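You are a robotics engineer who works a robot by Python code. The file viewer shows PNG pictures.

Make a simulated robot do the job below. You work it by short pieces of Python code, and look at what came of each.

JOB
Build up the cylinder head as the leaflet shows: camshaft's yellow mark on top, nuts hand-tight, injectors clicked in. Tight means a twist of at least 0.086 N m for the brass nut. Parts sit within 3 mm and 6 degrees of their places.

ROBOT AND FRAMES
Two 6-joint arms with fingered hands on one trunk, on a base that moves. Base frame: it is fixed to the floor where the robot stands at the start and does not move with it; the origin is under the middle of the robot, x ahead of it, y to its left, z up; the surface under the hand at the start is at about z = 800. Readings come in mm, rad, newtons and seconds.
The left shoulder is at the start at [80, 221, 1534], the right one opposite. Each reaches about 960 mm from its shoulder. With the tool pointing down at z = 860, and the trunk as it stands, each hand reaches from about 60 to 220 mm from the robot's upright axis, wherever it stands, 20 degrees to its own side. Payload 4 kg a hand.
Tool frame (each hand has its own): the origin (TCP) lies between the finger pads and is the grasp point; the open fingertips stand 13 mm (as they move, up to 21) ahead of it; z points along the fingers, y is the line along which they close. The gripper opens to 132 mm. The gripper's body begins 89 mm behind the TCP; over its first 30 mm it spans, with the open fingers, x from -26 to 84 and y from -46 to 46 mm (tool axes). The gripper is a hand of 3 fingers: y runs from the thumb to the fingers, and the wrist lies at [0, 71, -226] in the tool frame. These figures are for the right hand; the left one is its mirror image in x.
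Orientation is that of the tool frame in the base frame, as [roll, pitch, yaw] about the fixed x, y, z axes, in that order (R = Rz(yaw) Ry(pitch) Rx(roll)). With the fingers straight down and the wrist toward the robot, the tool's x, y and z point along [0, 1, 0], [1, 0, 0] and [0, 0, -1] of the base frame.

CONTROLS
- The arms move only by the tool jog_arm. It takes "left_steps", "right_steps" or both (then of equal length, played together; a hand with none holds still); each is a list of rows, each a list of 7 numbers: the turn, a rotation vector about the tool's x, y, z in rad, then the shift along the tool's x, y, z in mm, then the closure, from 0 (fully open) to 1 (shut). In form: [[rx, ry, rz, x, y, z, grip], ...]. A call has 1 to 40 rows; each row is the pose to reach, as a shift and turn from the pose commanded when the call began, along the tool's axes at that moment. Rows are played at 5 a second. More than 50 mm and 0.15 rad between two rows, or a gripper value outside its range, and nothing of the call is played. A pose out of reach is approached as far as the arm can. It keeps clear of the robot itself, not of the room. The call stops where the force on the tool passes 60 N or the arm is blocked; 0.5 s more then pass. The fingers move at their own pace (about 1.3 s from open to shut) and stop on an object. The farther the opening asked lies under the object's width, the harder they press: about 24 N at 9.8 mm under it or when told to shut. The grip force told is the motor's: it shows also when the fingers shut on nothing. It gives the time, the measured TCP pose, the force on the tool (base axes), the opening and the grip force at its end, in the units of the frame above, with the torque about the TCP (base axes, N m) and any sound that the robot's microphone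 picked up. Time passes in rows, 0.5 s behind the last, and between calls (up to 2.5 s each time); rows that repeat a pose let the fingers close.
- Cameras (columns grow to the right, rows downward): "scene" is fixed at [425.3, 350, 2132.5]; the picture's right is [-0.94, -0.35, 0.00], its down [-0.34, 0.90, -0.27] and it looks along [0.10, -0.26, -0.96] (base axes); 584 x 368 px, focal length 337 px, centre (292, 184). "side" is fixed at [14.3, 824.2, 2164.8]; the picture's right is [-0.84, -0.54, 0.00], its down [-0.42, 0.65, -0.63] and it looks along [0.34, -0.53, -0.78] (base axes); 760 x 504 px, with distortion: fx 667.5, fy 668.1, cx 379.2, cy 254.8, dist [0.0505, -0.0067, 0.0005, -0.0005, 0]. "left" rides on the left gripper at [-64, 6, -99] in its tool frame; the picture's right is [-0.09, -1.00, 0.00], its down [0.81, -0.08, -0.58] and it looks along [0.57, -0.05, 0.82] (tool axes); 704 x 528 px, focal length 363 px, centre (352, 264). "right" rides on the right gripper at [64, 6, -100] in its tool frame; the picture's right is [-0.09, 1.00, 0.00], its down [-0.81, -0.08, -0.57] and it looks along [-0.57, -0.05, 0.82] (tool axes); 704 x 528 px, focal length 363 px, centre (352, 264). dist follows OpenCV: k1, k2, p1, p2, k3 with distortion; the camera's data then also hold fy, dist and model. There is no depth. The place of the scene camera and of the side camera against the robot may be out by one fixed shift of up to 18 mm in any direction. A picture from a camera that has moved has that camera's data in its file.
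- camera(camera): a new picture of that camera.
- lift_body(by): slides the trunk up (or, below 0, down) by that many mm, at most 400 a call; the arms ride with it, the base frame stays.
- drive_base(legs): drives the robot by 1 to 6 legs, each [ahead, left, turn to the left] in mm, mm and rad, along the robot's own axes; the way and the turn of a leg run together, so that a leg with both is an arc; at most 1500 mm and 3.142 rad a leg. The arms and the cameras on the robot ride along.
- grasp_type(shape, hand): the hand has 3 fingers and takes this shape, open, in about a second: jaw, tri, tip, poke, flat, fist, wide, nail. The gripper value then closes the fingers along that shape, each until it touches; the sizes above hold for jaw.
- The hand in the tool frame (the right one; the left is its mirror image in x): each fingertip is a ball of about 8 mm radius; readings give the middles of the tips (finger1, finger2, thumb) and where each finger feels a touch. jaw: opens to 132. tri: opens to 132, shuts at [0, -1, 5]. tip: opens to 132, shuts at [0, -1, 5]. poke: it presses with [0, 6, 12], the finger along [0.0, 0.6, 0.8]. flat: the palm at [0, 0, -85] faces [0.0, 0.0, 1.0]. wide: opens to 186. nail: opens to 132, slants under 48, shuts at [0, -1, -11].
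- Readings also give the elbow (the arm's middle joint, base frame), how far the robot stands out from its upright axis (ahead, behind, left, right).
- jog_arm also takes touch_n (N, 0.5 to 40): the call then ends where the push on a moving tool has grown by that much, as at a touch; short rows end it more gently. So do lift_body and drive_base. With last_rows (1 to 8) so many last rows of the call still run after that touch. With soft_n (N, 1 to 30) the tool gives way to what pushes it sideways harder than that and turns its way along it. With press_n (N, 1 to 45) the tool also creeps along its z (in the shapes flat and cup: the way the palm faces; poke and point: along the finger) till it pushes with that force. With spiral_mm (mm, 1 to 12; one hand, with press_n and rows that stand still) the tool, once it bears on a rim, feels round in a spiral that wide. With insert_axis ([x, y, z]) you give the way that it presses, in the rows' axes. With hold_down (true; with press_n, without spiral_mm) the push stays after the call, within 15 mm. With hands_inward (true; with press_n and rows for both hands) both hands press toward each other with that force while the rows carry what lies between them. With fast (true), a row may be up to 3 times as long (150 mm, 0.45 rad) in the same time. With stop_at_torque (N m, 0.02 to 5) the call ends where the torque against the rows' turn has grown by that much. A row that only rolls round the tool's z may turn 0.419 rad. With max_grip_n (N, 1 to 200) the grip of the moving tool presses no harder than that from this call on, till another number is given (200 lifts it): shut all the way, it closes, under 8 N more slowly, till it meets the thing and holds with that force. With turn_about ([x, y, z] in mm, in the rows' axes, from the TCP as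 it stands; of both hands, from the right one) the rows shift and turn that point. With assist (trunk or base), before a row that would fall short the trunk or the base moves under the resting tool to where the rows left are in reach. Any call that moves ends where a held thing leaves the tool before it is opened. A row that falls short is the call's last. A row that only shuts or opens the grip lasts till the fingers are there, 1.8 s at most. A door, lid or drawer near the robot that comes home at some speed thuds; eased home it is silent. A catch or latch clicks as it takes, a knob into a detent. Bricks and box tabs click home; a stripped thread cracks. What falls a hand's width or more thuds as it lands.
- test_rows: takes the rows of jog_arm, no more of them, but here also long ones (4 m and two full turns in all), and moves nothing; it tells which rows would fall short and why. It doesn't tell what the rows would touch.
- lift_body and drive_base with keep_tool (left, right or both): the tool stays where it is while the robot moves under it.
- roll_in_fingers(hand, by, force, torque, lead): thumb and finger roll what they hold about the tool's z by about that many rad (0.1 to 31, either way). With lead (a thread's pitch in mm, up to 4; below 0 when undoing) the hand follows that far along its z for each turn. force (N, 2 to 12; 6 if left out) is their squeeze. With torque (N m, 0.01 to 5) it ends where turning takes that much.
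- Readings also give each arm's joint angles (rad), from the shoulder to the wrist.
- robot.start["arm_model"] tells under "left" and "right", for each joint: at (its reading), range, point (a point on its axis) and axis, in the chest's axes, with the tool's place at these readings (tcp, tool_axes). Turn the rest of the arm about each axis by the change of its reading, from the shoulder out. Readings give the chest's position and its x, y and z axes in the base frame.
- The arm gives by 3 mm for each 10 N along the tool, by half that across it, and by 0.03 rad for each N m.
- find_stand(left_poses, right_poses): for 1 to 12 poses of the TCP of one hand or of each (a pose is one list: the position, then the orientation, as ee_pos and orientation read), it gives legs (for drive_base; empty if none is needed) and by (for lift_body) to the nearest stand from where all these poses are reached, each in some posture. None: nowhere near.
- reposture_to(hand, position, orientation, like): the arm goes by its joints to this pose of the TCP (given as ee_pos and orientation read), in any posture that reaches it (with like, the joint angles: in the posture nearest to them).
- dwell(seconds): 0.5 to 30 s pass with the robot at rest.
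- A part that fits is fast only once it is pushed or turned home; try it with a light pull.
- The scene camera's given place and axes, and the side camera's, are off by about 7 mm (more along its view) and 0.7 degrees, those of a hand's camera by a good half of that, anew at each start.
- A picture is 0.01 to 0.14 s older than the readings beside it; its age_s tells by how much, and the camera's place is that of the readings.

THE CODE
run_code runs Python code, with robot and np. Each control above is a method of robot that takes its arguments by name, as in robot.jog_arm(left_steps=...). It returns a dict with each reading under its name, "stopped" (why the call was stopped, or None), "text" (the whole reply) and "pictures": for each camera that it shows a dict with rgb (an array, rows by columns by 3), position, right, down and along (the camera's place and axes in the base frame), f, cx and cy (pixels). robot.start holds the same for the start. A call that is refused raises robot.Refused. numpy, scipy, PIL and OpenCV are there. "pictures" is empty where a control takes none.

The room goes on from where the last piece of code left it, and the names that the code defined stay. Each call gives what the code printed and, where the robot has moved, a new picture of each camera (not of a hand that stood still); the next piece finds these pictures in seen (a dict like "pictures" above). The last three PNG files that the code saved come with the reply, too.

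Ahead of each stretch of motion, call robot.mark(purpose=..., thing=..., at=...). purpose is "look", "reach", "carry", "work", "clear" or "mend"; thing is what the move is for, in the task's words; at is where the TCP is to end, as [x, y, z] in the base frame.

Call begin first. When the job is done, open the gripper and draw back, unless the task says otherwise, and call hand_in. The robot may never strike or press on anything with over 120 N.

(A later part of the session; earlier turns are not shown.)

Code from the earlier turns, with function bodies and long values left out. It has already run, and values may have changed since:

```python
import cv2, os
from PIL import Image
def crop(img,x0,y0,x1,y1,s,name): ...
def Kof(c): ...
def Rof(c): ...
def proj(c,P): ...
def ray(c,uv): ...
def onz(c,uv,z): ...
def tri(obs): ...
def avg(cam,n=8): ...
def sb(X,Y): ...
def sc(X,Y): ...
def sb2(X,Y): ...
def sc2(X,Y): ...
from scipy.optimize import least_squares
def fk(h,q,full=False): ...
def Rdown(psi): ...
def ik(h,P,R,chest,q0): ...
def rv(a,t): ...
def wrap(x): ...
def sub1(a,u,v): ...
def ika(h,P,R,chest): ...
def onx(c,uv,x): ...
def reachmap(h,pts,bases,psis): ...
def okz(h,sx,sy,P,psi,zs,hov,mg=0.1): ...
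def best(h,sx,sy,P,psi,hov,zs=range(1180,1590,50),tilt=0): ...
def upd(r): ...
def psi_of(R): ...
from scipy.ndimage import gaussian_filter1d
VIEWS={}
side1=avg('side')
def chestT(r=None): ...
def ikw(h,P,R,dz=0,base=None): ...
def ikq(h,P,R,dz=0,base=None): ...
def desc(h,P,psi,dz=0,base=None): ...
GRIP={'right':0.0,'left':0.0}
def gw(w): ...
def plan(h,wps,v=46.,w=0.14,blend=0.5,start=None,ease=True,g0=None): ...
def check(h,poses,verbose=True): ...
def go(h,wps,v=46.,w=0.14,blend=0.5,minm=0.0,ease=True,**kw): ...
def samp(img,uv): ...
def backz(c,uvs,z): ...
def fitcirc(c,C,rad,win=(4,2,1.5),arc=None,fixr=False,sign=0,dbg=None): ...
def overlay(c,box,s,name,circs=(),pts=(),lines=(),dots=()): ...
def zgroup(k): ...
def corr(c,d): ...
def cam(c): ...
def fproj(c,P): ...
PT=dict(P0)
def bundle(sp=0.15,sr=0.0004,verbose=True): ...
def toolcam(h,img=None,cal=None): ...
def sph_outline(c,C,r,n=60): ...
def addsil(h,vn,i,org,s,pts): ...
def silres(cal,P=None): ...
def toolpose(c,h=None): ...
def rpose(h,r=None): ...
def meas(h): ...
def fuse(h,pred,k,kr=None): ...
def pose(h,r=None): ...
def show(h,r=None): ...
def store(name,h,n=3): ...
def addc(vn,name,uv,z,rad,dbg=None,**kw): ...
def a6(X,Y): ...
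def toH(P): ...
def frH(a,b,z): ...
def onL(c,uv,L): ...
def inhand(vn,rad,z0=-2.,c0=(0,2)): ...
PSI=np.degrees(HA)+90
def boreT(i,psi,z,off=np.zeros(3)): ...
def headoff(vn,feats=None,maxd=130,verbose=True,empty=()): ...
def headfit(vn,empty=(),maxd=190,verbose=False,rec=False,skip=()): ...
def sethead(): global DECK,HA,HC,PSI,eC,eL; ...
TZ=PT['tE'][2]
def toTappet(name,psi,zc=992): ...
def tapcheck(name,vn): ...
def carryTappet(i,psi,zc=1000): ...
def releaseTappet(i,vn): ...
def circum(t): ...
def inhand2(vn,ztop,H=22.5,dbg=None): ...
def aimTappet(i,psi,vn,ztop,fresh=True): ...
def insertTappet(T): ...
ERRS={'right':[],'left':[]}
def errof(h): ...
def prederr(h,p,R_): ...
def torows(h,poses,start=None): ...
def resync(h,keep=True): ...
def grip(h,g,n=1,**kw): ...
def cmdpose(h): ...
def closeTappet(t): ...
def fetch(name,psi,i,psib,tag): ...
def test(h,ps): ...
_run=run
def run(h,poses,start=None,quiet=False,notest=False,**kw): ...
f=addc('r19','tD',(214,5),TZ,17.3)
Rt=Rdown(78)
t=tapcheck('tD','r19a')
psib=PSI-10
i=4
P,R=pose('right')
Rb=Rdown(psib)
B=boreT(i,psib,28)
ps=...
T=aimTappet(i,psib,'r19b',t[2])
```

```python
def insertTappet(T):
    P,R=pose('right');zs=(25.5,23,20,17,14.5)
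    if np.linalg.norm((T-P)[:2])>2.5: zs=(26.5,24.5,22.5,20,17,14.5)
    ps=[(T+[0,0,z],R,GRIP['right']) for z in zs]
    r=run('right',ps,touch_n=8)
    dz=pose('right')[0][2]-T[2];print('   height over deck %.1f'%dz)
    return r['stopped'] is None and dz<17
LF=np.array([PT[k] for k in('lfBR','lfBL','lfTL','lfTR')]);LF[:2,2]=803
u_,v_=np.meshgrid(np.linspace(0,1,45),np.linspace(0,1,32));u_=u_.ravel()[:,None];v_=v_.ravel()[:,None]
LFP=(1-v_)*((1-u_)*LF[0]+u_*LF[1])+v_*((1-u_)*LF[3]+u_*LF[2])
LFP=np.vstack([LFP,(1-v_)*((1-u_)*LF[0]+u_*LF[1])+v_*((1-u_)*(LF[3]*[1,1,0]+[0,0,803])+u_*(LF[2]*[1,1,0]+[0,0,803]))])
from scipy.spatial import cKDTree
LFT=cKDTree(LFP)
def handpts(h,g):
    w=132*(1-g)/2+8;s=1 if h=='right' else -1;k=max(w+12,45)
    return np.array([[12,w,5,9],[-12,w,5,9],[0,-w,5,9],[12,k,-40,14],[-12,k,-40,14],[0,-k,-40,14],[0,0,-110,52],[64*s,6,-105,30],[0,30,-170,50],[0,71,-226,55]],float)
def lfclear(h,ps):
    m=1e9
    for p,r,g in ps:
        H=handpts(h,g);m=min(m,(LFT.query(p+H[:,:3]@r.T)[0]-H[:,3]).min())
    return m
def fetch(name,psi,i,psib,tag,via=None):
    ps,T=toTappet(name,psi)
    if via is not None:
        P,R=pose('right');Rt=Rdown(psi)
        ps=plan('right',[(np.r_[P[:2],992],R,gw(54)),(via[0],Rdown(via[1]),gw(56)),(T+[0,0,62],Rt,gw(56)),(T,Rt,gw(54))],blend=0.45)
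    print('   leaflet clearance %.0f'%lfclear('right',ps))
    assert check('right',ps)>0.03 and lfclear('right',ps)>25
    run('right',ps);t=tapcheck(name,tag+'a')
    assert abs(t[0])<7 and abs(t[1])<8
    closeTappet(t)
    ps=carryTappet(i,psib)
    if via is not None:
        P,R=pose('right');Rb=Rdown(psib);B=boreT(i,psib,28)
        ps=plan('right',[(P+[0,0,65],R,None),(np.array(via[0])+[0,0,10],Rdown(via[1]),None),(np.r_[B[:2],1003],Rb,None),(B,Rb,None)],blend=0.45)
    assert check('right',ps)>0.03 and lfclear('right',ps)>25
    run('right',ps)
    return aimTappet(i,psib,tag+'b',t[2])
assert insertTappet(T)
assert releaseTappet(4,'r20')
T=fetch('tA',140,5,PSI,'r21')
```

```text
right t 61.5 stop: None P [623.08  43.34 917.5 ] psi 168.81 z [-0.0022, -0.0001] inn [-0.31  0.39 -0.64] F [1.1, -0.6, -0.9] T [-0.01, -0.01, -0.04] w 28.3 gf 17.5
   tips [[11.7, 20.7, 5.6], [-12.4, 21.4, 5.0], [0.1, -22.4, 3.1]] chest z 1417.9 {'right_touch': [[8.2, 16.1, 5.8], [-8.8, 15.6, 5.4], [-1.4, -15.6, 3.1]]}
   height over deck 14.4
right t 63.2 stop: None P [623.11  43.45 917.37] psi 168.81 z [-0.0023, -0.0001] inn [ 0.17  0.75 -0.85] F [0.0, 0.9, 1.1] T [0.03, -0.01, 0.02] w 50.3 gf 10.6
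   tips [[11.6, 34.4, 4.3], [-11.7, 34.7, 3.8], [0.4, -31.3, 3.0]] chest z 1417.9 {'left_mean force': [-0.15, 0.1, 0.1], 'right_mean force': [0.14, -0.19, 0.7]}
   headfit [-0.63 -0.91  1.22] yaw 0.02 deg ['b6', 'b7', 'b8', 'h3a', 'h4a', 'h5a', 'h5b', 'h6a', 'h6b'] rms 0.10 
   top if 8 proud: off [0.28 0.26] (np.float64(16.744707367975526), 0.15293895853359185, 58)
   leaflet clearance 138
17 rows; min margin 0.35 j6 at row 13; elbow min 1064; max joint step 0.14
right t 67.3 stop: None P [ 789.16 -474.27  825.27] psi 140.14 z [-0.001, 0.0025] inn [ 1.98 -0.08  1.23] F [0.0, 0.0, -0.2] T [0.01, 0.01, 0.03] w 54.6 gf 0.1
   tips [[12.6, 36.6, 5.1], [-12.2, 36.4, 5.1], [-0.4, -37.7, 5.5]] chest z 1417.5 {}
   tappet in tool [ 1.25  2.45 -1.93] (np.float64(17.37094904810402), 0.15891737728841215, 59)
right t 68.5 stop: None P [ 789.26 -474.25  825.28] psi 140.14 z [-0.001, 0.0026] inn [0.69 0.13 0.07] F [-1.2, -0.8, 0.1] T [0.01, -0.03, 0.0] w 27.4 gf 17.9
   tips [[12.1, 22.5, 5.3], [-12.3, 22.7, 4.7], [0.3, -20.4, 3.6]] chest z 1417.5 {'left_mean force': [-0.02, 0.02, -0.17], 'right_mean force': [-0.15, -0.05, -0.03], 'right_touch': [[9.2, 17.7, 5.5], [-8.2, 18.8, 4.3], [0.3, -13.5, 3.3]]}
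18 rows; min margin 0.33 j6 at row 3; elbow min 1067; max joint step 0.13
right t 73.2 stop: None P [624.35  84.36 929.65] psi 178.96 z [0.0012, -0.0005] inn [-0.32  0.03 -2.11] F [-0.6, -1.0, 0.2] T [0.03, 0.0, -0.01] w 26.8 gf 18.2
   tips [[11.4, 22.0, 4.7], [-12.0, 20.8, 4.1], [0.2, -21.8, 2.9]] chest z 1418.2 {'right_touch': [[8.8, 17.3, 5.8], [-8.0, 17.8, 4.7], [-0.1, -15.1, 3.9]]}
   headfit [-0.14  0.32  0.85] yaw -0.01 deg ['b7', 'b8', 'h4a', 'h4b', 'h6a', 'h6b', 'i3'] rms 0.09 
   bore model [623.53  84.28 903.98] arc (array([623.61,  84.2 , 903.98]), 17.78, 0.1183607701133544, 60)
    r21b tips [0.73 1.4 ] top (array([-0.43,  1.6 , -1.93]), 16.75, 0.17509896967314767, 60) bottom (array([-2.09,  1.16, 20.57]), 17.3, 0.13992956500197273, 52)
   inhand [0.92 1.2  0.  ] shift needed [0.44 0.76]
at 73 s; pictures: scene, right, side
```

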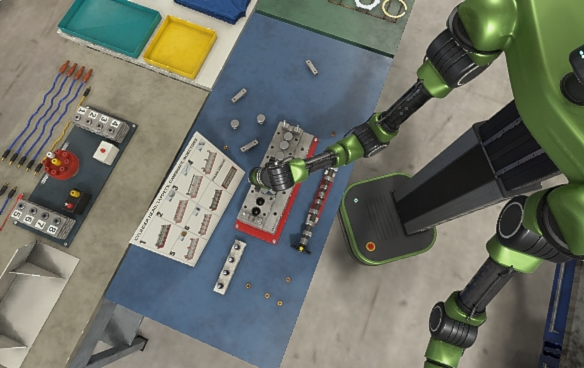

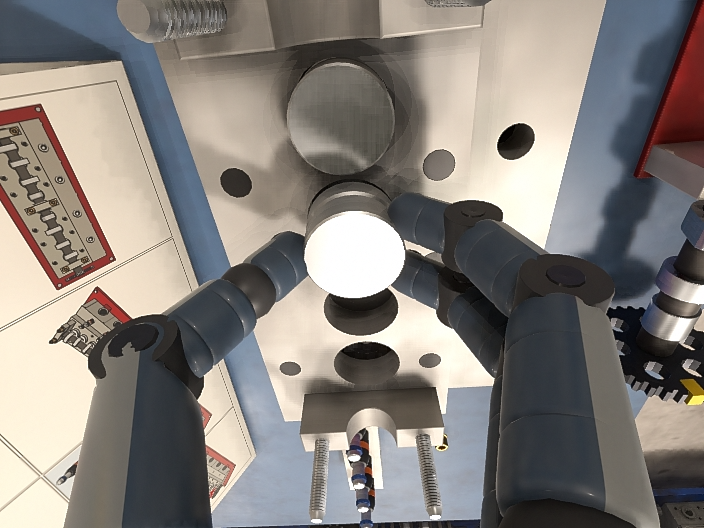

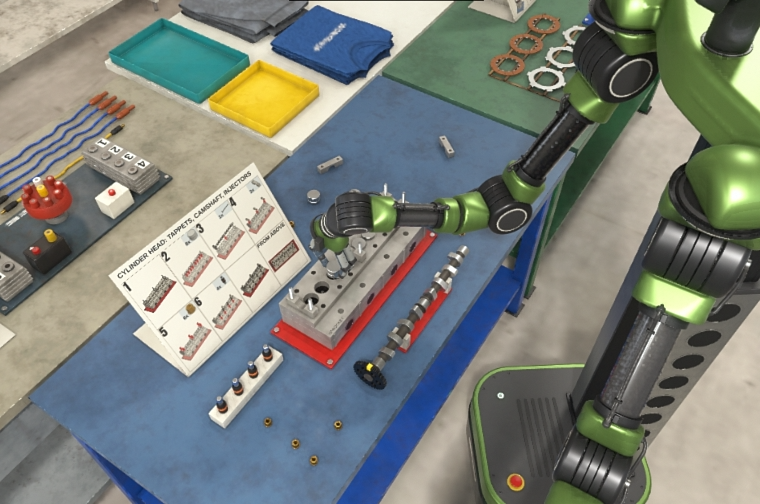

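```python
assert insertTappet(T)
assert releaseTappet(5,'r22')
T=fetch('tG',168,6,PSI,'r23',via=([725,-90,985],174))
```

```text
right t 75.6 stop: None P [624.9   85.23 918.55] psi 178.95 z [0.0013, -0.0007] inn [0.59 0.59 0.38] F [-0.5, 0.4, -1.1] T [-0.02, -0.01, 0.01] w 26.8 gf 18.2
   tips [[11.4, 22.0, 4.7], [-12.0, 20.8, 4.1], [0.2, -21.8, 2.9]] chest z 1418.2 {'right_touch': [[8.7, 16.8, 5.0], [-8.8, 17.6, 4.7], [0.6, -14.6, 3.9]]}
   height over deck 14.6
right t 76.8 stop: None P [624.96  85.3  918.63] psi 178.95 z [0.0014, -0.0009] inn [0.38 0.51 0.53] F [0.1, 0.2, -0.6] T [0.01, -0.01, 0.03] w 48.9 gf 0.1
   tips [[12.0, 32.5, 4.6], [-11.5, 33.1, 5.6], [-0.4, -33.0, 4.9]] chest z 1418.2 {'left_mean force': [0.2, 0.1, 0.01], 'right_mean force': [0.02, 0.0, -0.31]}
   headfit [ 0.04 -0.42 -0.09] yaw -0.01 deg ['b7', 'b8', 'h4a', 'h4b', 'h6a', 'h6b', 'i3'] rms 0.09 
   top if 8 proud: off [ 0.35 -0.33] (np.float64(16.78189441336127), 0.13957159856284557, 60)
   leaflet clearance 111
13 rows; min margin 0.29 j6 at row 10; elbow min 1074; max joint step 0.11
right t 80.0 stop: None P [ 771.27 -220.37  825.18] psi 167.94 z [-0.0009, 0.0006] inn [-0.77 -1.5   1.1 ] F [0.2, -0.4, -0.4] T [0.02, 0.01, 0.0] w 55.3 gf 0.0
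   tips [[12.0, 34.9, 5.0], [-11.7, 35.3, 5.5], [-0.4, -36.9, 4.4]] chest z 1418.7 {}
   tappet in tool [-1.61  0.62 -2.03] (np.float64(17.416487925251168), 0.17862073484291996, 58)
right t 81.7 stop: None P [ 772.63 -218.63  825.08] psi 167.93 z [-0.001, 0.0006] inn [ 0.37 -0.87 -0.6 ] F [-0.4, 0.7, 1.5] T [0.02, -0.01, 0.0] w 28.6 gf 18.0
   tips [[12.0, 23.0, 4.8], [-12.3, 22.5, 4.6], [0.0, -20.2, 3.1]] chest z 1418.7 {'right_touch': [[10.0, 17.6, 5.0], [-9.4, 16.9, 4.9], [0.2, -15.0, 2.8]]}
14 rows; min margin 0.29 j6 at row 1; elbow min 1074; max joint step 0.11
right t 85.1 stop: None P [624.78 132.8  931.69] psi 178.73 z [0.0027, -0.0026] inn [-1.11  0.67  0.81] F [-0.1, -0.2, -1.4] T [0.03, 0.0, -0.01] w 28.7 gf 17.9
   tips [[12.1, 22.4, 4.3], [-12.3, 22.5, 4.6], [-0.2, -20.0, 2.5]] chest z 1418.6 {'right_touch': [[10.0, 17.5, 5.3], [-8.8, 16.5, 4.3], [0.6, -15.4, 3.9]]}
   headfit [ 0.27 -0.74 -0.1 ] yaw 0.01 deg ['b8', 'h4a', 'h5a', 'h5b', 'i4'] rms 0.15 
   bore model [624.91 131.2  903.02] arc (array([624.92, 131.11, 903.02]), 17.78, 0.11964406941935046, 60)
    r23b tips [-0.18  2.98] top (array([-1.28,  1.76, -2.03]), 16.75, 0.15569204232911443, 60) bottom (array([-2.78,  1.47, 20.47]), 17.3, 0.12292274159433894, 50)
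   inhand [0.07 1.36 0.  ] shift needed [ 1.5  -1.62]
at 85 s; pictures: scene, right, side
```

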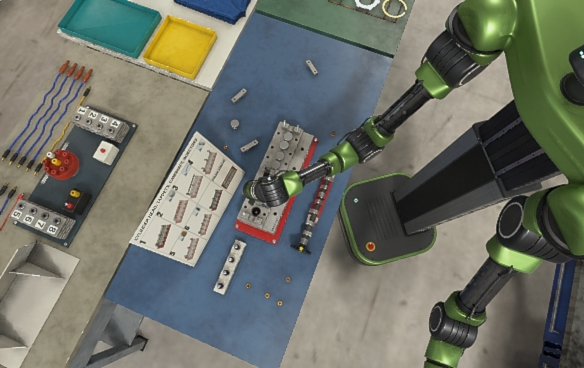

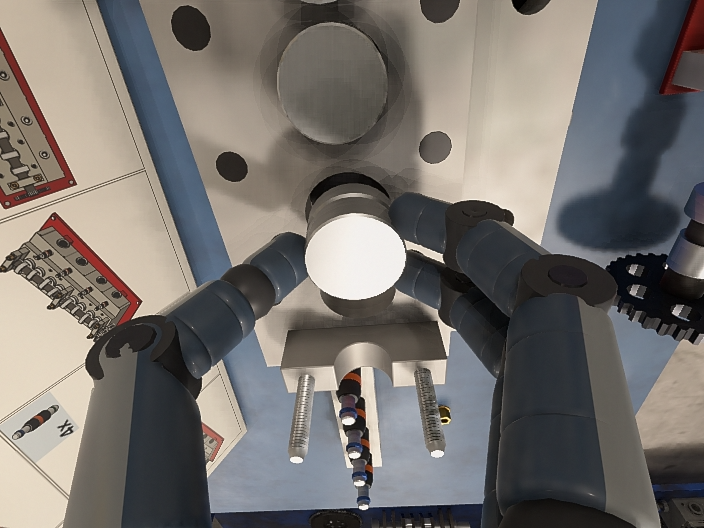

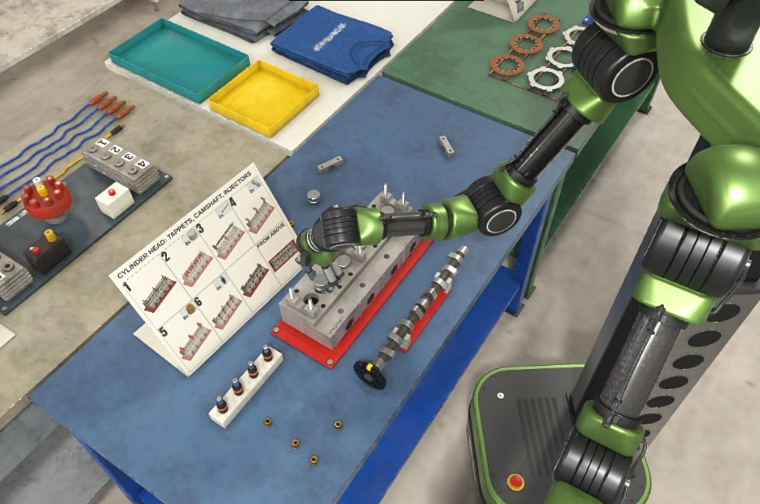

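```python
assert insertTappet(T)
assert releaseTappet(6,'r24')
T=fetch('tH',172,7,PSI+10,'r25',via=([745,-50,985],177))
```

```text
right t 86.7 stop: None P [626.16 131.31 917.51] psi 178.72 z [0.0026, -0.0023] inn [-0.63  0.7  -0.11] F [-1.4, 2.8, 0.7] T [0.02, 0.0, 0.02] w 29.0 gf 17.8
   tips [[12.1, 22.4, 4.3], [-12.3, 22.5, 4.6], [0.1, -21.4, 3.1]] chest z 1418.6 {'right_touch': [[9.7, 16.0, 5.0], [-8.8, 17.3, 5.2], [0.5, -14.4, 2.9]]}
   height over deck 14.5
right t 88.0 stop: None P [626.25 131.2  917.47] psi 178.71 z [0.0026, -0.0024] inn [ 0.59 -0.69 -0.24] F [1.0, -1.1, -0.6] T [-0.01, 0.05, 0.0] w 49.2 gf 0.0
   tips [[11.5, 32.1, 4.4], [-12.7, 33.8, 5.4], [0.0, -34.5, 4.1]] chest z 1418.6 {'left_mean force': [0.11, -0.18, -0.15], 'right_mean force': [-0.51, 0.93, 0.06]}
   headfit [-0.52  0.28  0.46] yaw 0.03 deg ['b8', 'h4a', 'h5a', 'h5b', 'h6a', 'h6b'] rms 0.11 
   top if 8 proud: off [0.43 0.16] (np.float64(16.76200302931156), 0.14145437521550294, 60)
   leaflet clearance 77
13 rows; min margin 0.33 j6 at row 9; elbow min 1096; max joint step 0.21
right t 91.2 stop: None P [ 864.91 -157.34  822.69] psi 171.96 z [-0.0008, 0.0005] inn [-2.16  0.39 -2.46] F [1.2, 0.5, -0.5] T [-0.04, -0.04, -0.04] w 54.0 gf 0.0
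   tips [[11.7, 34.8, 4.6], [-12.5, 34.8, 4.1], [-0.4, -35.7, 3.9]] chest z 1418.1 {}
   tappet in tool [-1.69 -1.75 -4.52] (np.float64(17.01987550859043), 0.12781228046627222, 67)
right t 92.5 stop: None P [ 868.46 -155.66  822.45] psi 171.97 z [-0.0009, 0.0003] inn [ 0.21 -0.17 -1.51] F [-0.3, -0.4, 0.4] T [0.0, 0.01, -0.04] w 29.4 gf 12.8
   tips [[12.1, 23.6, 5.0], [-11.8, 21.3, 5.0], [0.0, -20.9, 3.5]] chest z 1418.1 {'right_touch': [[9.1, 18.1, 5.1], [-7.8, 17.0, 5.1], [-0.2, -14.2, 3.3]]}
14 rows; min margin 0.33 j6 at row 2; elbow min 1099; max joint step 0.20
right t 96.1 stop: None P [626.68 171.85 931.28] psi -171.09 z [-0.002, 0.0003] inn [ 0.56 -0.88  0.22] F [-0.8, 0.1, -0.8] T [0.03, -0.02, -0.01] w 28.5 gf 18.4
   tips [[12.1, 23.6, 5.0], [-11.8, 21.3, 5.0], [0.0, -20.9, 3.5]] chest z 1417.0 {'right_touch': [[9.2, 18.1, 5.0], [-7.2, 17.0, 5.0], [0.2, -14.9, 2.9]]}
   headfit [-0.4  -0.07  0.33] yaw 0.01 deg ['h5a', 'h5b', 'h6a', 'i4'] rms 0.06 
   bore model [625.05 171.87 903.46] arc (array([625.07, 171.74, 903.46]), 17.78, 0.12154087499663817, 55)
    r25b tips [2.08 2.43] top (array([-0.46,  1.57, -4.52]), 16.75, 0.3590753511172978, 58) bottom (array([-1.7 ,  1.33, 17.98]), 17.3, 0.11481437996616253, 48)
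   inhand [0.89 1.17 0.  ] shift needed [-0.59  0.98]
at 96 s; pictures: scene, right, side
```

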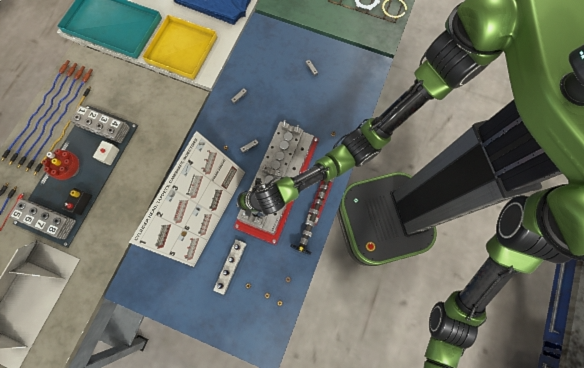

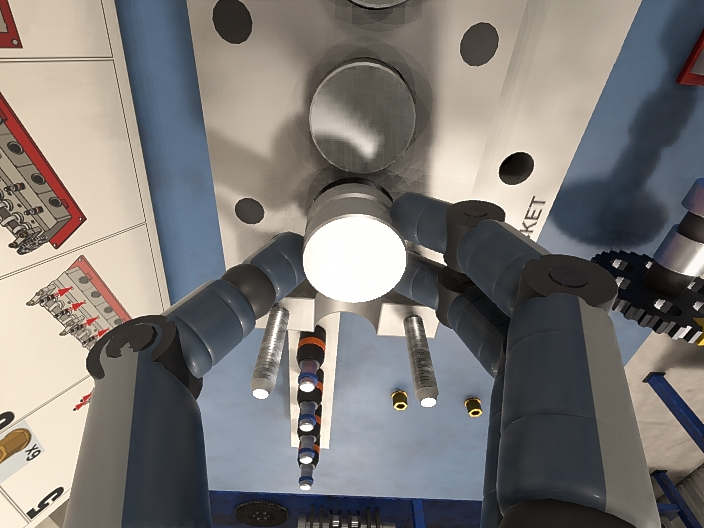

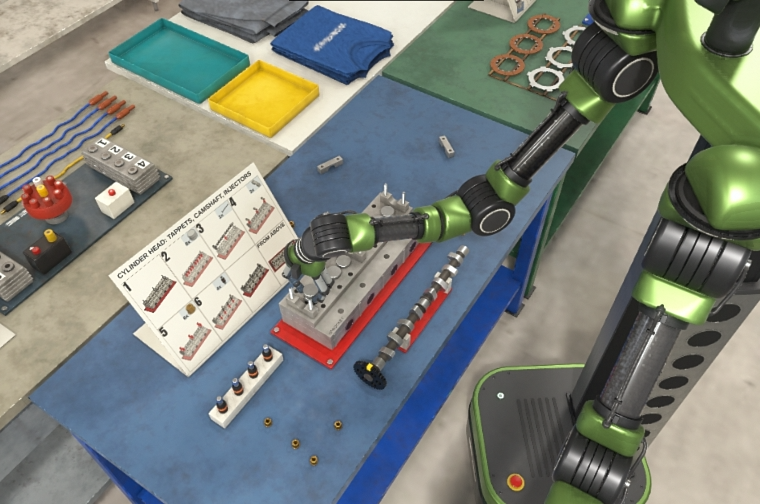

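```python
c=toolcam('right',VIEWS['r25b']['rgb']);d=[]
bot=fitcirc(c,[1.6,1.3,-4.2+22.5],17.3,arc=(-42,28),fixr=True,win=(2,1.5),sign=-1,dbg=d);print(bot)
overlay(c,(295,170,415,315),5,'a.png',d)
P,R=pose('right');h=bot[0]-[0.2,0.1,0];h[2]=0
assert 0<h[0]<2.5
T=np.array([625.06,171.78,903.46])-R@h;print(T-P)
assert insertTappet(T)
print(releaseTappet(7,'r26'))
```

```text
(array([ 1.9 ,  1.44, 18.3 ]), 17.3, 0.11694121397605704, 59)
[ -0.56   1.81 -27.82]
right t 97.5 stop: None P [626.07 173.83 918.11] psi -171.06 z [-0.0021, 0.0003] inn [-0.25  0.86  0.83] F [0.8, -0.4, -0.7] T [0.02, -0.01, -0.01] w 28.5 gf 18.4
   tips [[12.1, 23.6, 5.0], [-11.8, 21.3, 5.0], [0.0, -20.9, 3.5]] chest z 1417.0 {'right_touch': [[9.5, 17.4, 5.0], [-8.0, 15.9, 5.1], [0.1, -15.3, 3.4]]}
   height over deck 14.7
right t 98.7 stop: None P [626.   173.93 918.23] psi -171.04 z [-0.0021, 0.0003] inn [-0.5   0.73  0.79] F [-0.2, -0.7, 0.3] T [-0.01, 0.01, 0.02] w 49.8 gf 0.0
   tips [[11.3, 32.6, 5.6], [-12.3, 32.7, 4.5], [-0.2, -33.2, 4.5]] chest z 1417.0 {'left_mean force': [0.01, -0.05, -0.18], 'right_mean force': [0.2, -0.08, -0.34]}
   headfit [ 0.2 -0.5  0.3] yaw -0.07 deg ['h5a', 'h5b', 'h6a', 'i4'] rms 0.09 
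   top if 8 proud: off [ 0.06 -0.09] (np.float64(16.775355964493738), 0.14185603525912663, 60)
True
at 99 s; pictures: scene, right, side, a.png
```

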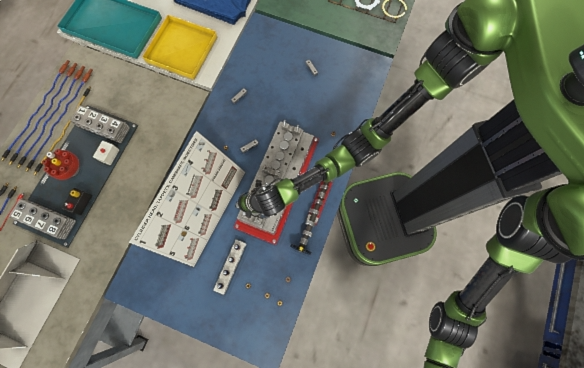

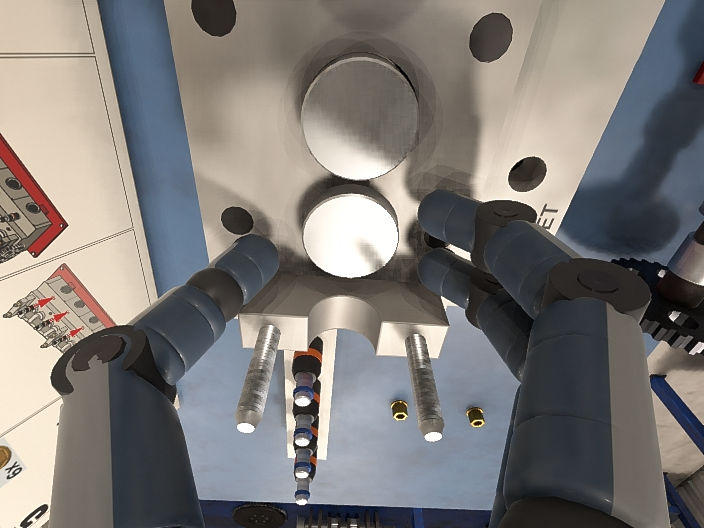

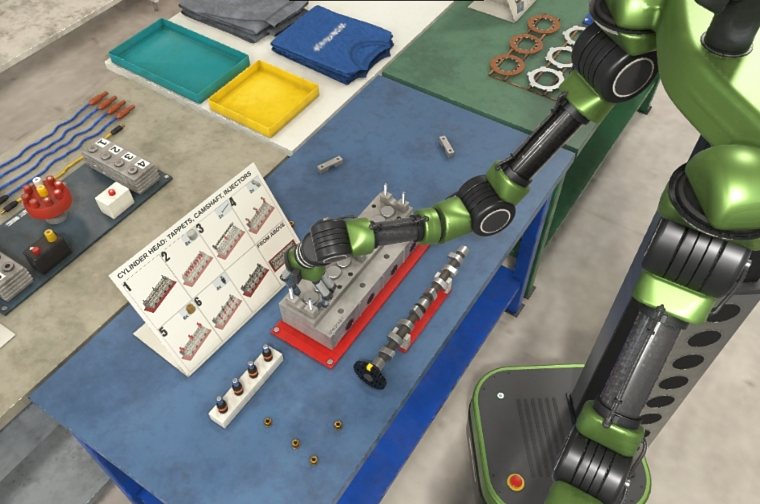

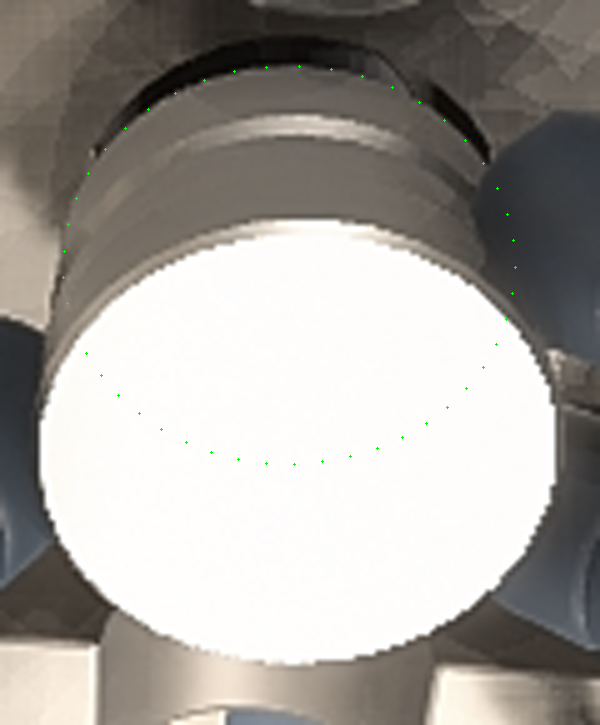

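```python
im=VIEWS['r21b']['rgb'];crop(np.ascontiguousarray(np.rot90(im[90:400,0:190],-1)),0,0,310,190,4.5,'a.png')
s=avg('side');sc_=avg('scene')
crop(side1['rgb'],340,230,490,400,7,'b.png')
Image.fromarray(np.hstack([cv2.resize(VIEWS[v]['rgb'][y0:y0+340,540:704],None,fx=2.6,fy=2.6,interpolation=cv2.INTER_CUBIC) for v,y0 in(('r6',0),('r9',180),('r21b',130))])).save('c.png')
```

```text
at 99 s; pictures: a.png, b.png, c.png
```

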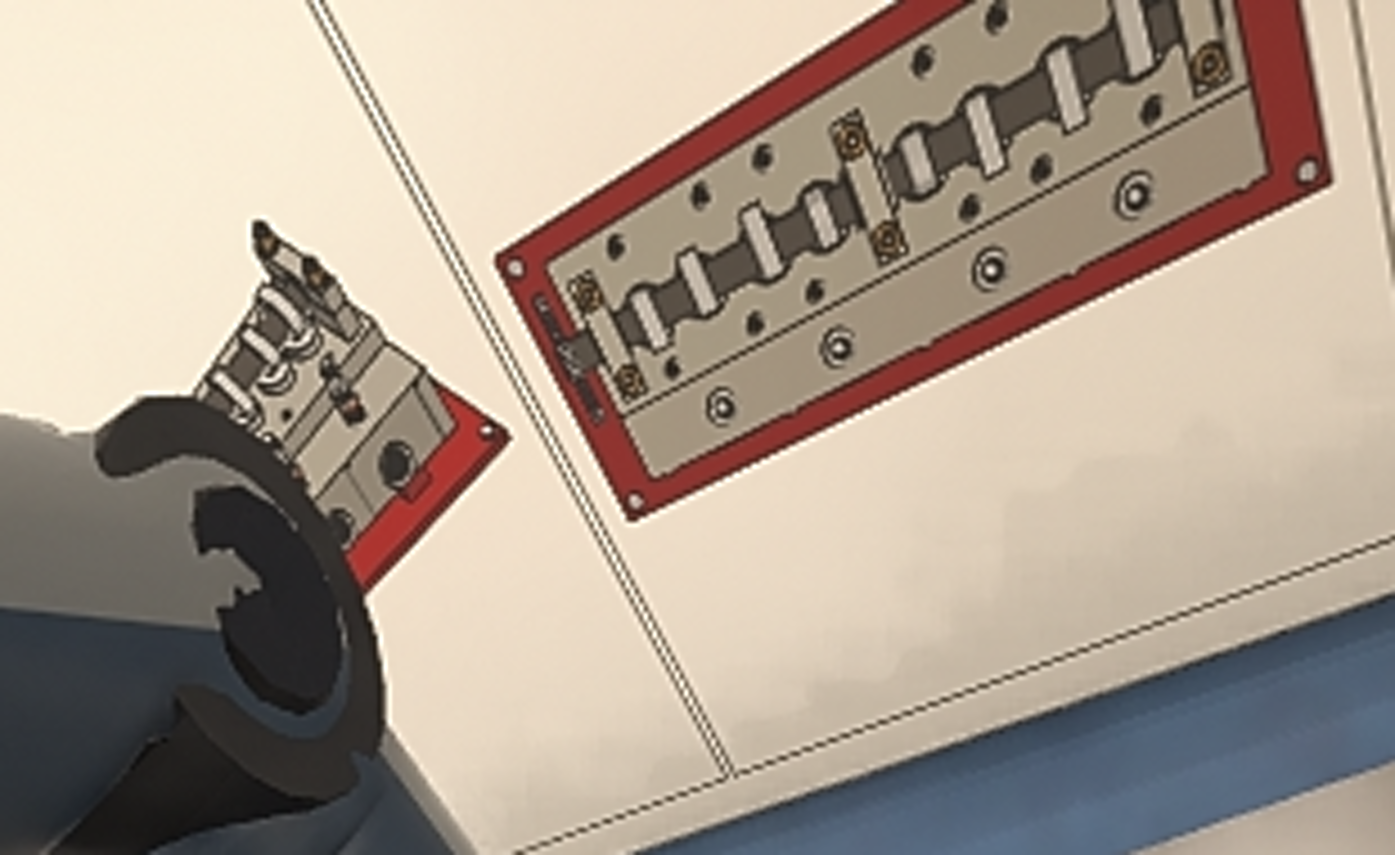

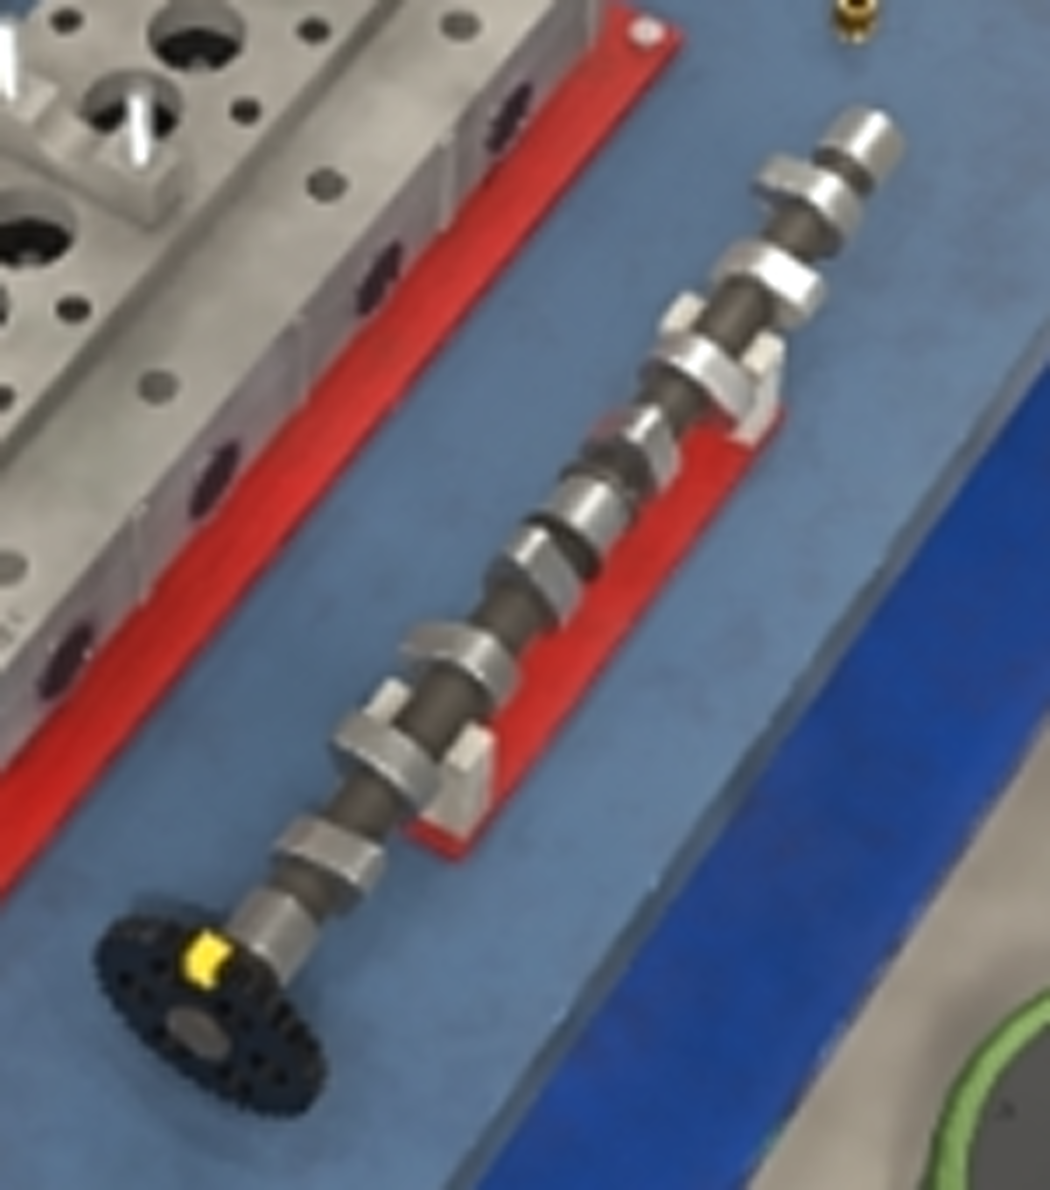

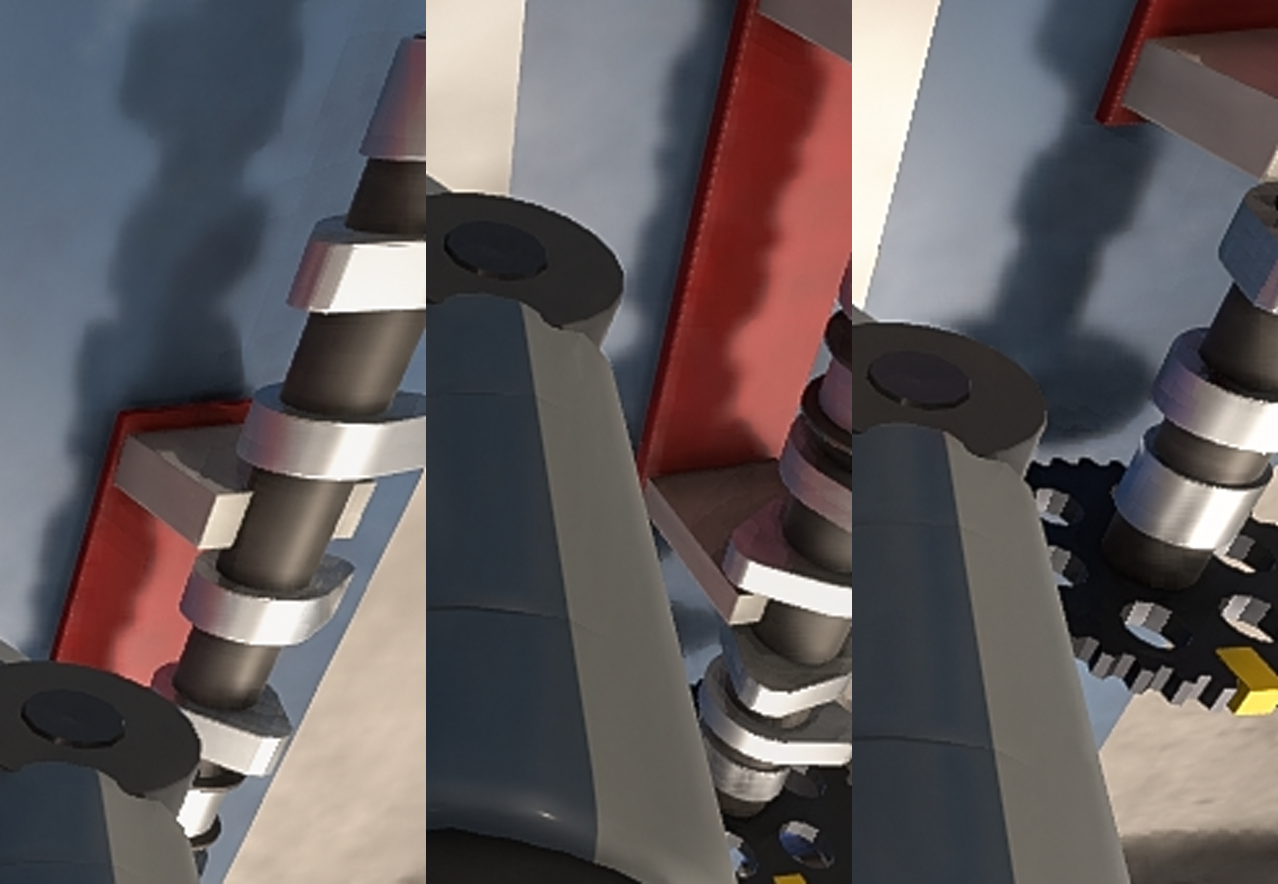

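```python
cs=cam('side');cc=cam('scene')
def s7(X,Y): return (340+X/7,230+Y/7)
for n,a,b in [('JR',s7(860,148),sc2(899,365)),('JM',s7(587,512),sc2(781,662)),('JL',s7(273,935),sc2(659,988)),('mark',s7(207,958),sc2(638,1040))]:
    print(n,tri([(cs,a),(cc,b)]))
print('sprocket',tri([(cs,s7(211,1012)),(cc,sc2(637,1046))]))
def c3(v,k,y0,X,Y): return (cam(v),(540+(X-426*k)/2.6,y0+Y/2.6))
print('mark',tri([(cs,s7(207,958)),(cc,sc2(638,1040)),c3('r21b',2,130,1256,700)]))
print('JL',tri([(cs,s7(273,935)),(cc,sc2(659,988)),c3('r21b',2,130,1192,492),c3('r9',1,180,748,778)]))
print('JM',tri([(cs,s7(587,512)),(cc,sc2(781,662)),(cam('r17b'),(675,245))]))
P,R=pose('right');Rc_=Rdown(179)
G=np.array([421.,46,925])
ps=plan('right',[(np.r_[P[:2],990],R,gw(54)),([520,115,990],Rdown(183),gw(62)),(G,Rc_,gw(66))],blend=0.5);check('right',ps);print(test('right',ps))
for z in (845,995): print(z,test('right',ps+plan('right',[([421,46,z],Rc_,None)],start=(G,Rc_))),desc('right',[421,46,z],179))
```

```text
JR (array([ 412.89, -178.35,  852.12]), [np.float64(0.2910497516852574), np.float64(0.2910497516854707)])
JM (array([417.73,  12.46, 851.45]), [np.float64(1.052531770508273), np.float64(1.0525317705081696)])
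JL (array([420.08, 207.17, 853.36]), [np.float64(0.7683591159369658), np.float64(0.7683591159368889)])
mark (array([421.76, 240.72, 887.95]), [np.float64(0.05165267854688125), np.float64(0.05165267854679578)])
sprocket (array([421.05, 240.75, 854.71]), [np.float64(0.16719816975733645), np.float64(0.16719816975731458)])
mark (array([421.  , 241.87, 892.42]), [np.float64(0.9822306336790255), np.float64(1.066948159643416), np.float64(0.4898220109009902)])
JL (array([421.17, 208.57, 856.65]), [np.float64(2.628959105259859), np.float64(0.7103197886634749), np.float64(2.2432455965386997), np.float64(3.347725466819175)])
JM (array([419.55,  12.87, 847.98]), [np.float64(3.428013328591807), np.float64(1.207311537479832), np.float64(4.5213870768641)])
9 rows; min margin 0.32 j5 at row 8; elbow min 1042; max joint step 0.14
True
845 True 0.51j5 e1041
995 True 0.16j5 e1046
at 99 s; pictures: scene, side
```

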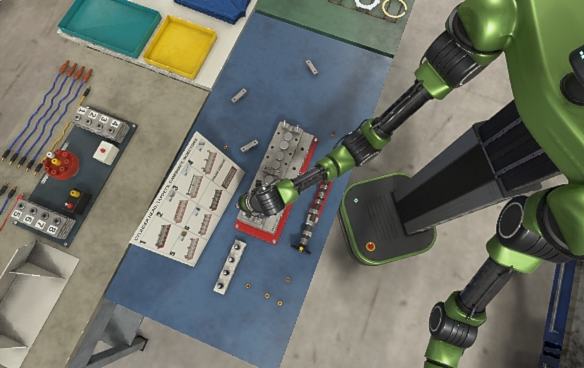

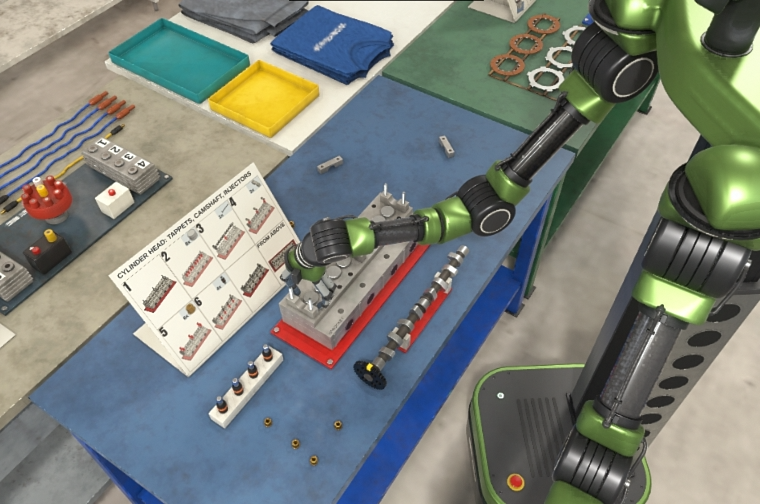

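```python
robot.mark(purpose='clear',thing='tappet',at=[P[0],P[1],990])
Rc_=Rdown(178.85);G=np.array([418.,46,912])
robot.mark(purpose='reach',thing='camshaft',at=[418,46,849])
r=go('right',[(np.r_[P[:2],990],R,gw(54)),([510,105,985],Rdown(182),gw(62)),(G,Rc_,gw(70))],blend=0.5)
c=store('r27','right');crop(c['rgb'],220,0,500,528,2.6,'a.png')
```

```text
9 rows; min margin 0.33 j5 at row 5; elbow min 1042; max joint step 0.14
right t 101.1 stop: None P [419.05  45.03 911.7 ] psi 178.92 z [0.0031, 0.0001] inn [ 1.5  -1.39 -0.42] F [-0.7, -0.4, 0.0] T [0.0, 0.02, 0.01] w 68.7 gf 0.0
   tips [[11.3, 41.6, 5.4], [-11.5, 43.6, 5.3], [0.3, -44.1, 4.2]] chest z 1419.1 {}
at 101 s; pictures: scene, right, side, a.png
```

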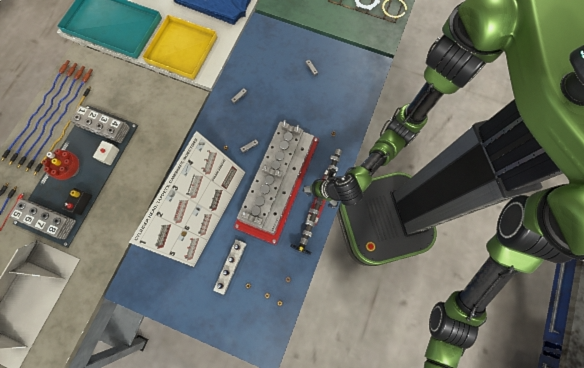

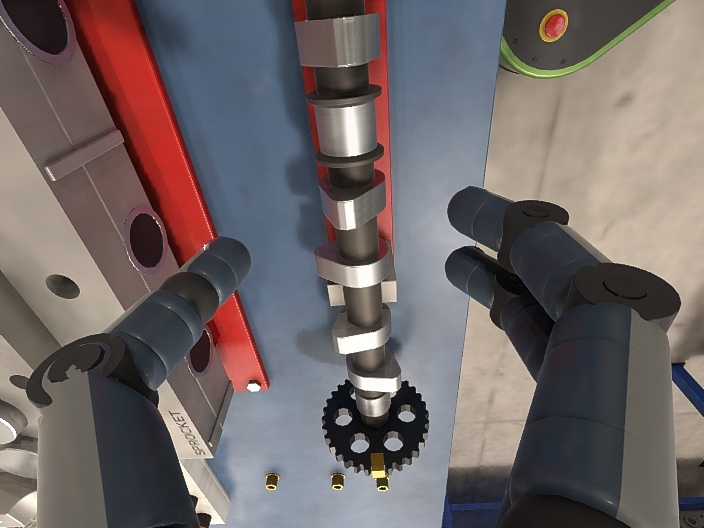

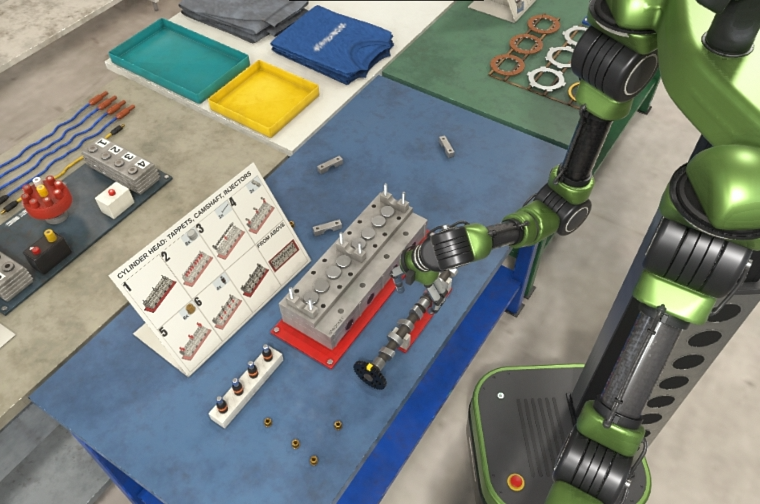

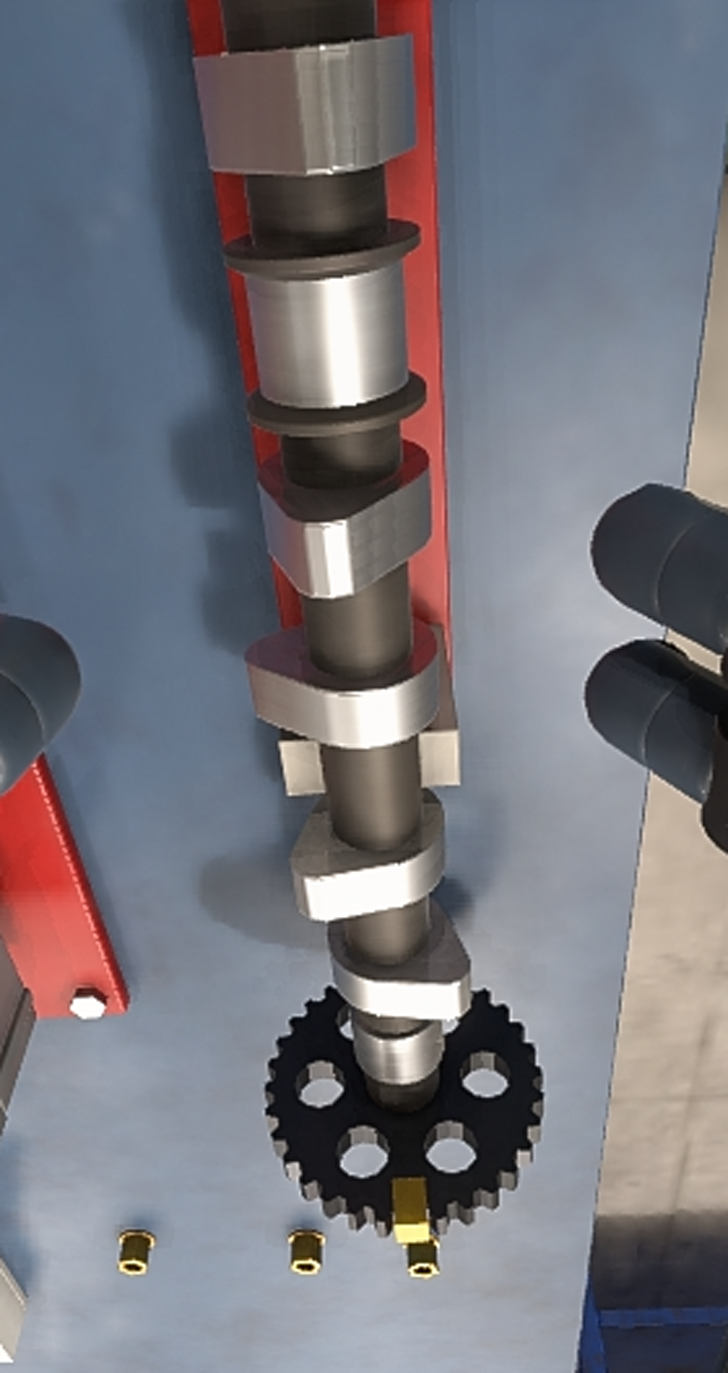

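```python
c=cam('r27');a27=lambda X,Y:(220+X/2.6,Y/2.6)
def edge1(img,p,d,w=3):
    p=np.array(p,float);d=np.array(d,float);n=np.array([-d[1],d[0]]);t=np.arange(-w-1,w+1.01,.125)
    v=np.mean([samp(img,p+t[:,None]*d+k*n) for k in(-1.5,-.5,.5,1.5)],0)
    g=np.linalg.norm(gaussian_filter1d(v,4,axis=0,order=1),axis=1);g[:8]=0;g[-8:]=0
    return p+t[g.argmax()]*d
core=[edge1(c['rgb'],a27(*p),(1,0),2) for p in [(223,30),(376,20),(247,200),(386,190),(283,465),(400,455),(305,630),(411,620),(324,800),(420,790)]]
jour=[edge1(c['rgb'],a27(*p),(1,0),2) for p in [(250,330),(406,320),(356,1050),(443,1048)]]
def raydist(c,uv,O,e):
    n=np.cross(ray(c,uv),e);return abs((O-c['position'])@n)/np.linalg.norm(n)
for zf in (849,851,853):
    def f(x):
        O=np.array([x[0],13,zf]);e=np.array([np.cos(x[1]),np.sin(x[1]),0])
        return np.r_[[raydist(c,u,O,e)-x[2] for u in core],[raydist(c,u,O,e)-x[3] for u in jour]]
    s=least_squares(f,[417,np.radians(89),11,13]);print(zf,s.x[0],np.degrees(s.x[1]),s.x[2:],np.round(s.fun,2))
```

```text
849 417.5092248190215 88.6796999968534 [11.08 13.19] [-0.28 -0.48 -0.45 -0.27 -0.33  0.2  -0.56  0.42  1.82 -0.06 -0.03 -0.23 -0.17  0.43]
851 417.4242805019026 88.6796999967607 [10.94 13.03] [-0.28 -0.47 -0.45 -0.27 -0.33  0.2  -0.55  0.41  1.8  -0.06 -0.03 -0.23 -0.17  0.42]
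853 417.3393361849872 88.67969999678559 [10.81 12.88] [-0.27 -0.47 -0.44 -0.26 -0.32  0.19 -0.54  0.41  1.77 -0.06 -0.02 -0.22 -0.17  0.42]
at 101 s; pictures: none, as the robot has not moved
```

```python
zf=851.;s=least_squares(f,[417,np.radians(89),11,13],loss='cauchy',f_scale=0.2);print(s.x[0],np.degrees(s.x[1]),s.x[2:],np.round(s.fun,2))
CO=np.array([s.x[0],13,zf]);CA=s.x[1];ce=np.array([np.cos(CA),np.sin(CA),0]);cn=np.array([np.sin(CA),-np.cos(CA),0])
def cl(uv,r,c=c):
    P=onz(c,uv,zf+r)-CO;return round(float(P@ce),2),round(float(P@cn),2)
print('collar r',[raydist(c,a27(*p),CO,ce) for p in [(222,258),(421,236),(247,408),(426,392)]],'lobe base',[raydist(c,a27(*p),CO,ce) for p in [(415,100),(431,490),(438,690)]],'sprocket',[raydist(c,a27(*p),CO,ce) for p in [(265,1095),(545,1085)]])
for n,p,r_ in [('collar1 +face',(327,278),17),('collar1 -face',(325,258),17),('collar2 -face',(340,418),17),('collar2 +face',(342,436),17),('journal/collar2',(338,405),13),('lobe5 -',(325,522),25),('lobe5 +',(328,597),25),('lobe4 -',(320,46),25),('lobe4 +',(325,173),25),('lobe6 -',(365,697),16),('lobe6 +',(368,748),16),('JL-',(399,1042),13),('JL+',(402,1084),13),('spr face',(404,1112),11)]:
    print(n,cl(a27(*p),r_))
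def onplane(c,uv,O,n): r=ray(c,uv);return c['position']+r*((O-c['position'])@n)/(r@n)
for p in [(321,1084),(485,1073),(363,1152),(450,1147),(409,1178),(411,1224)]:
    q=onplane(c,a27(*p),CO+ce*222,ce)-CO;print(p,q@cn,q[2],np.degrees(np.arctan2(q@cn,q[2])),np.hypot(q@cn,q[2]))
```

```text
417.3671608437759 88.7600534096752 [10.64 13.09] [ 0.03 -0.18 -0.11 -0.    0.06  0.4  -0.11  0.57  2.3   0.03 -0.02 -0.34  0.12  0.02]
collar r [np.float64(16.183260905432565), np.float64(15.859251964154288), np.float64(15.844993272812742), np.float64(15.622595807284918)] lobe base [np.float64(15.793306139469395), np.float64(15.791632167576918), np.float64(15.535436056160371)] sprocket [np.float64(40.72493718115457), np.float64(41.847563280103174)]
collar1 +face (-7.48, -0.98)
collar1 -face (-10.21, -0.96)
collar2 -face (13.54, -0.92)
collar2 +face (16.51, -0.96)
journal/collar2 (12.75, -0.63)
lobe5 - (27.57, 2.76)
lobe5 + (41.41, 3.68)
lobe4 - (-35.71, -3.15)
lobe4 + (-21.96, -2.35)
lobe6 - (69.28, -0.55)
lobe6 + (81.98, -0.16)
JL- (185.49, -0.57)
JL+ (205.02, -0.28)
spr face (222.41, 0.02)
(321, 1084) 24.548565955646115 1.1187828123946701 87.39059264130009 24.574046582930073
(485, 1073) -24.76331772001404 0.08609172661306275 -89.80080727596237 24.763467372073578
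(363, 1152) 12.10296247156386 22.603207423472554 28.166970885986096 25.63955316335696
(450, 1147) -12.395243142612703 22.25408865584825 -29.117248357481042 25.4732509599156
(409, 1178) -0.46385491332558093 30.44757044559765 -0.8728076705357025 30.451103550121918
(411, 1224) -0.3698546570438159 42.56457846797571 -0.49784535255197665 42.566185319145035
at 101 s; pictures: none, as the robot has not moved
```

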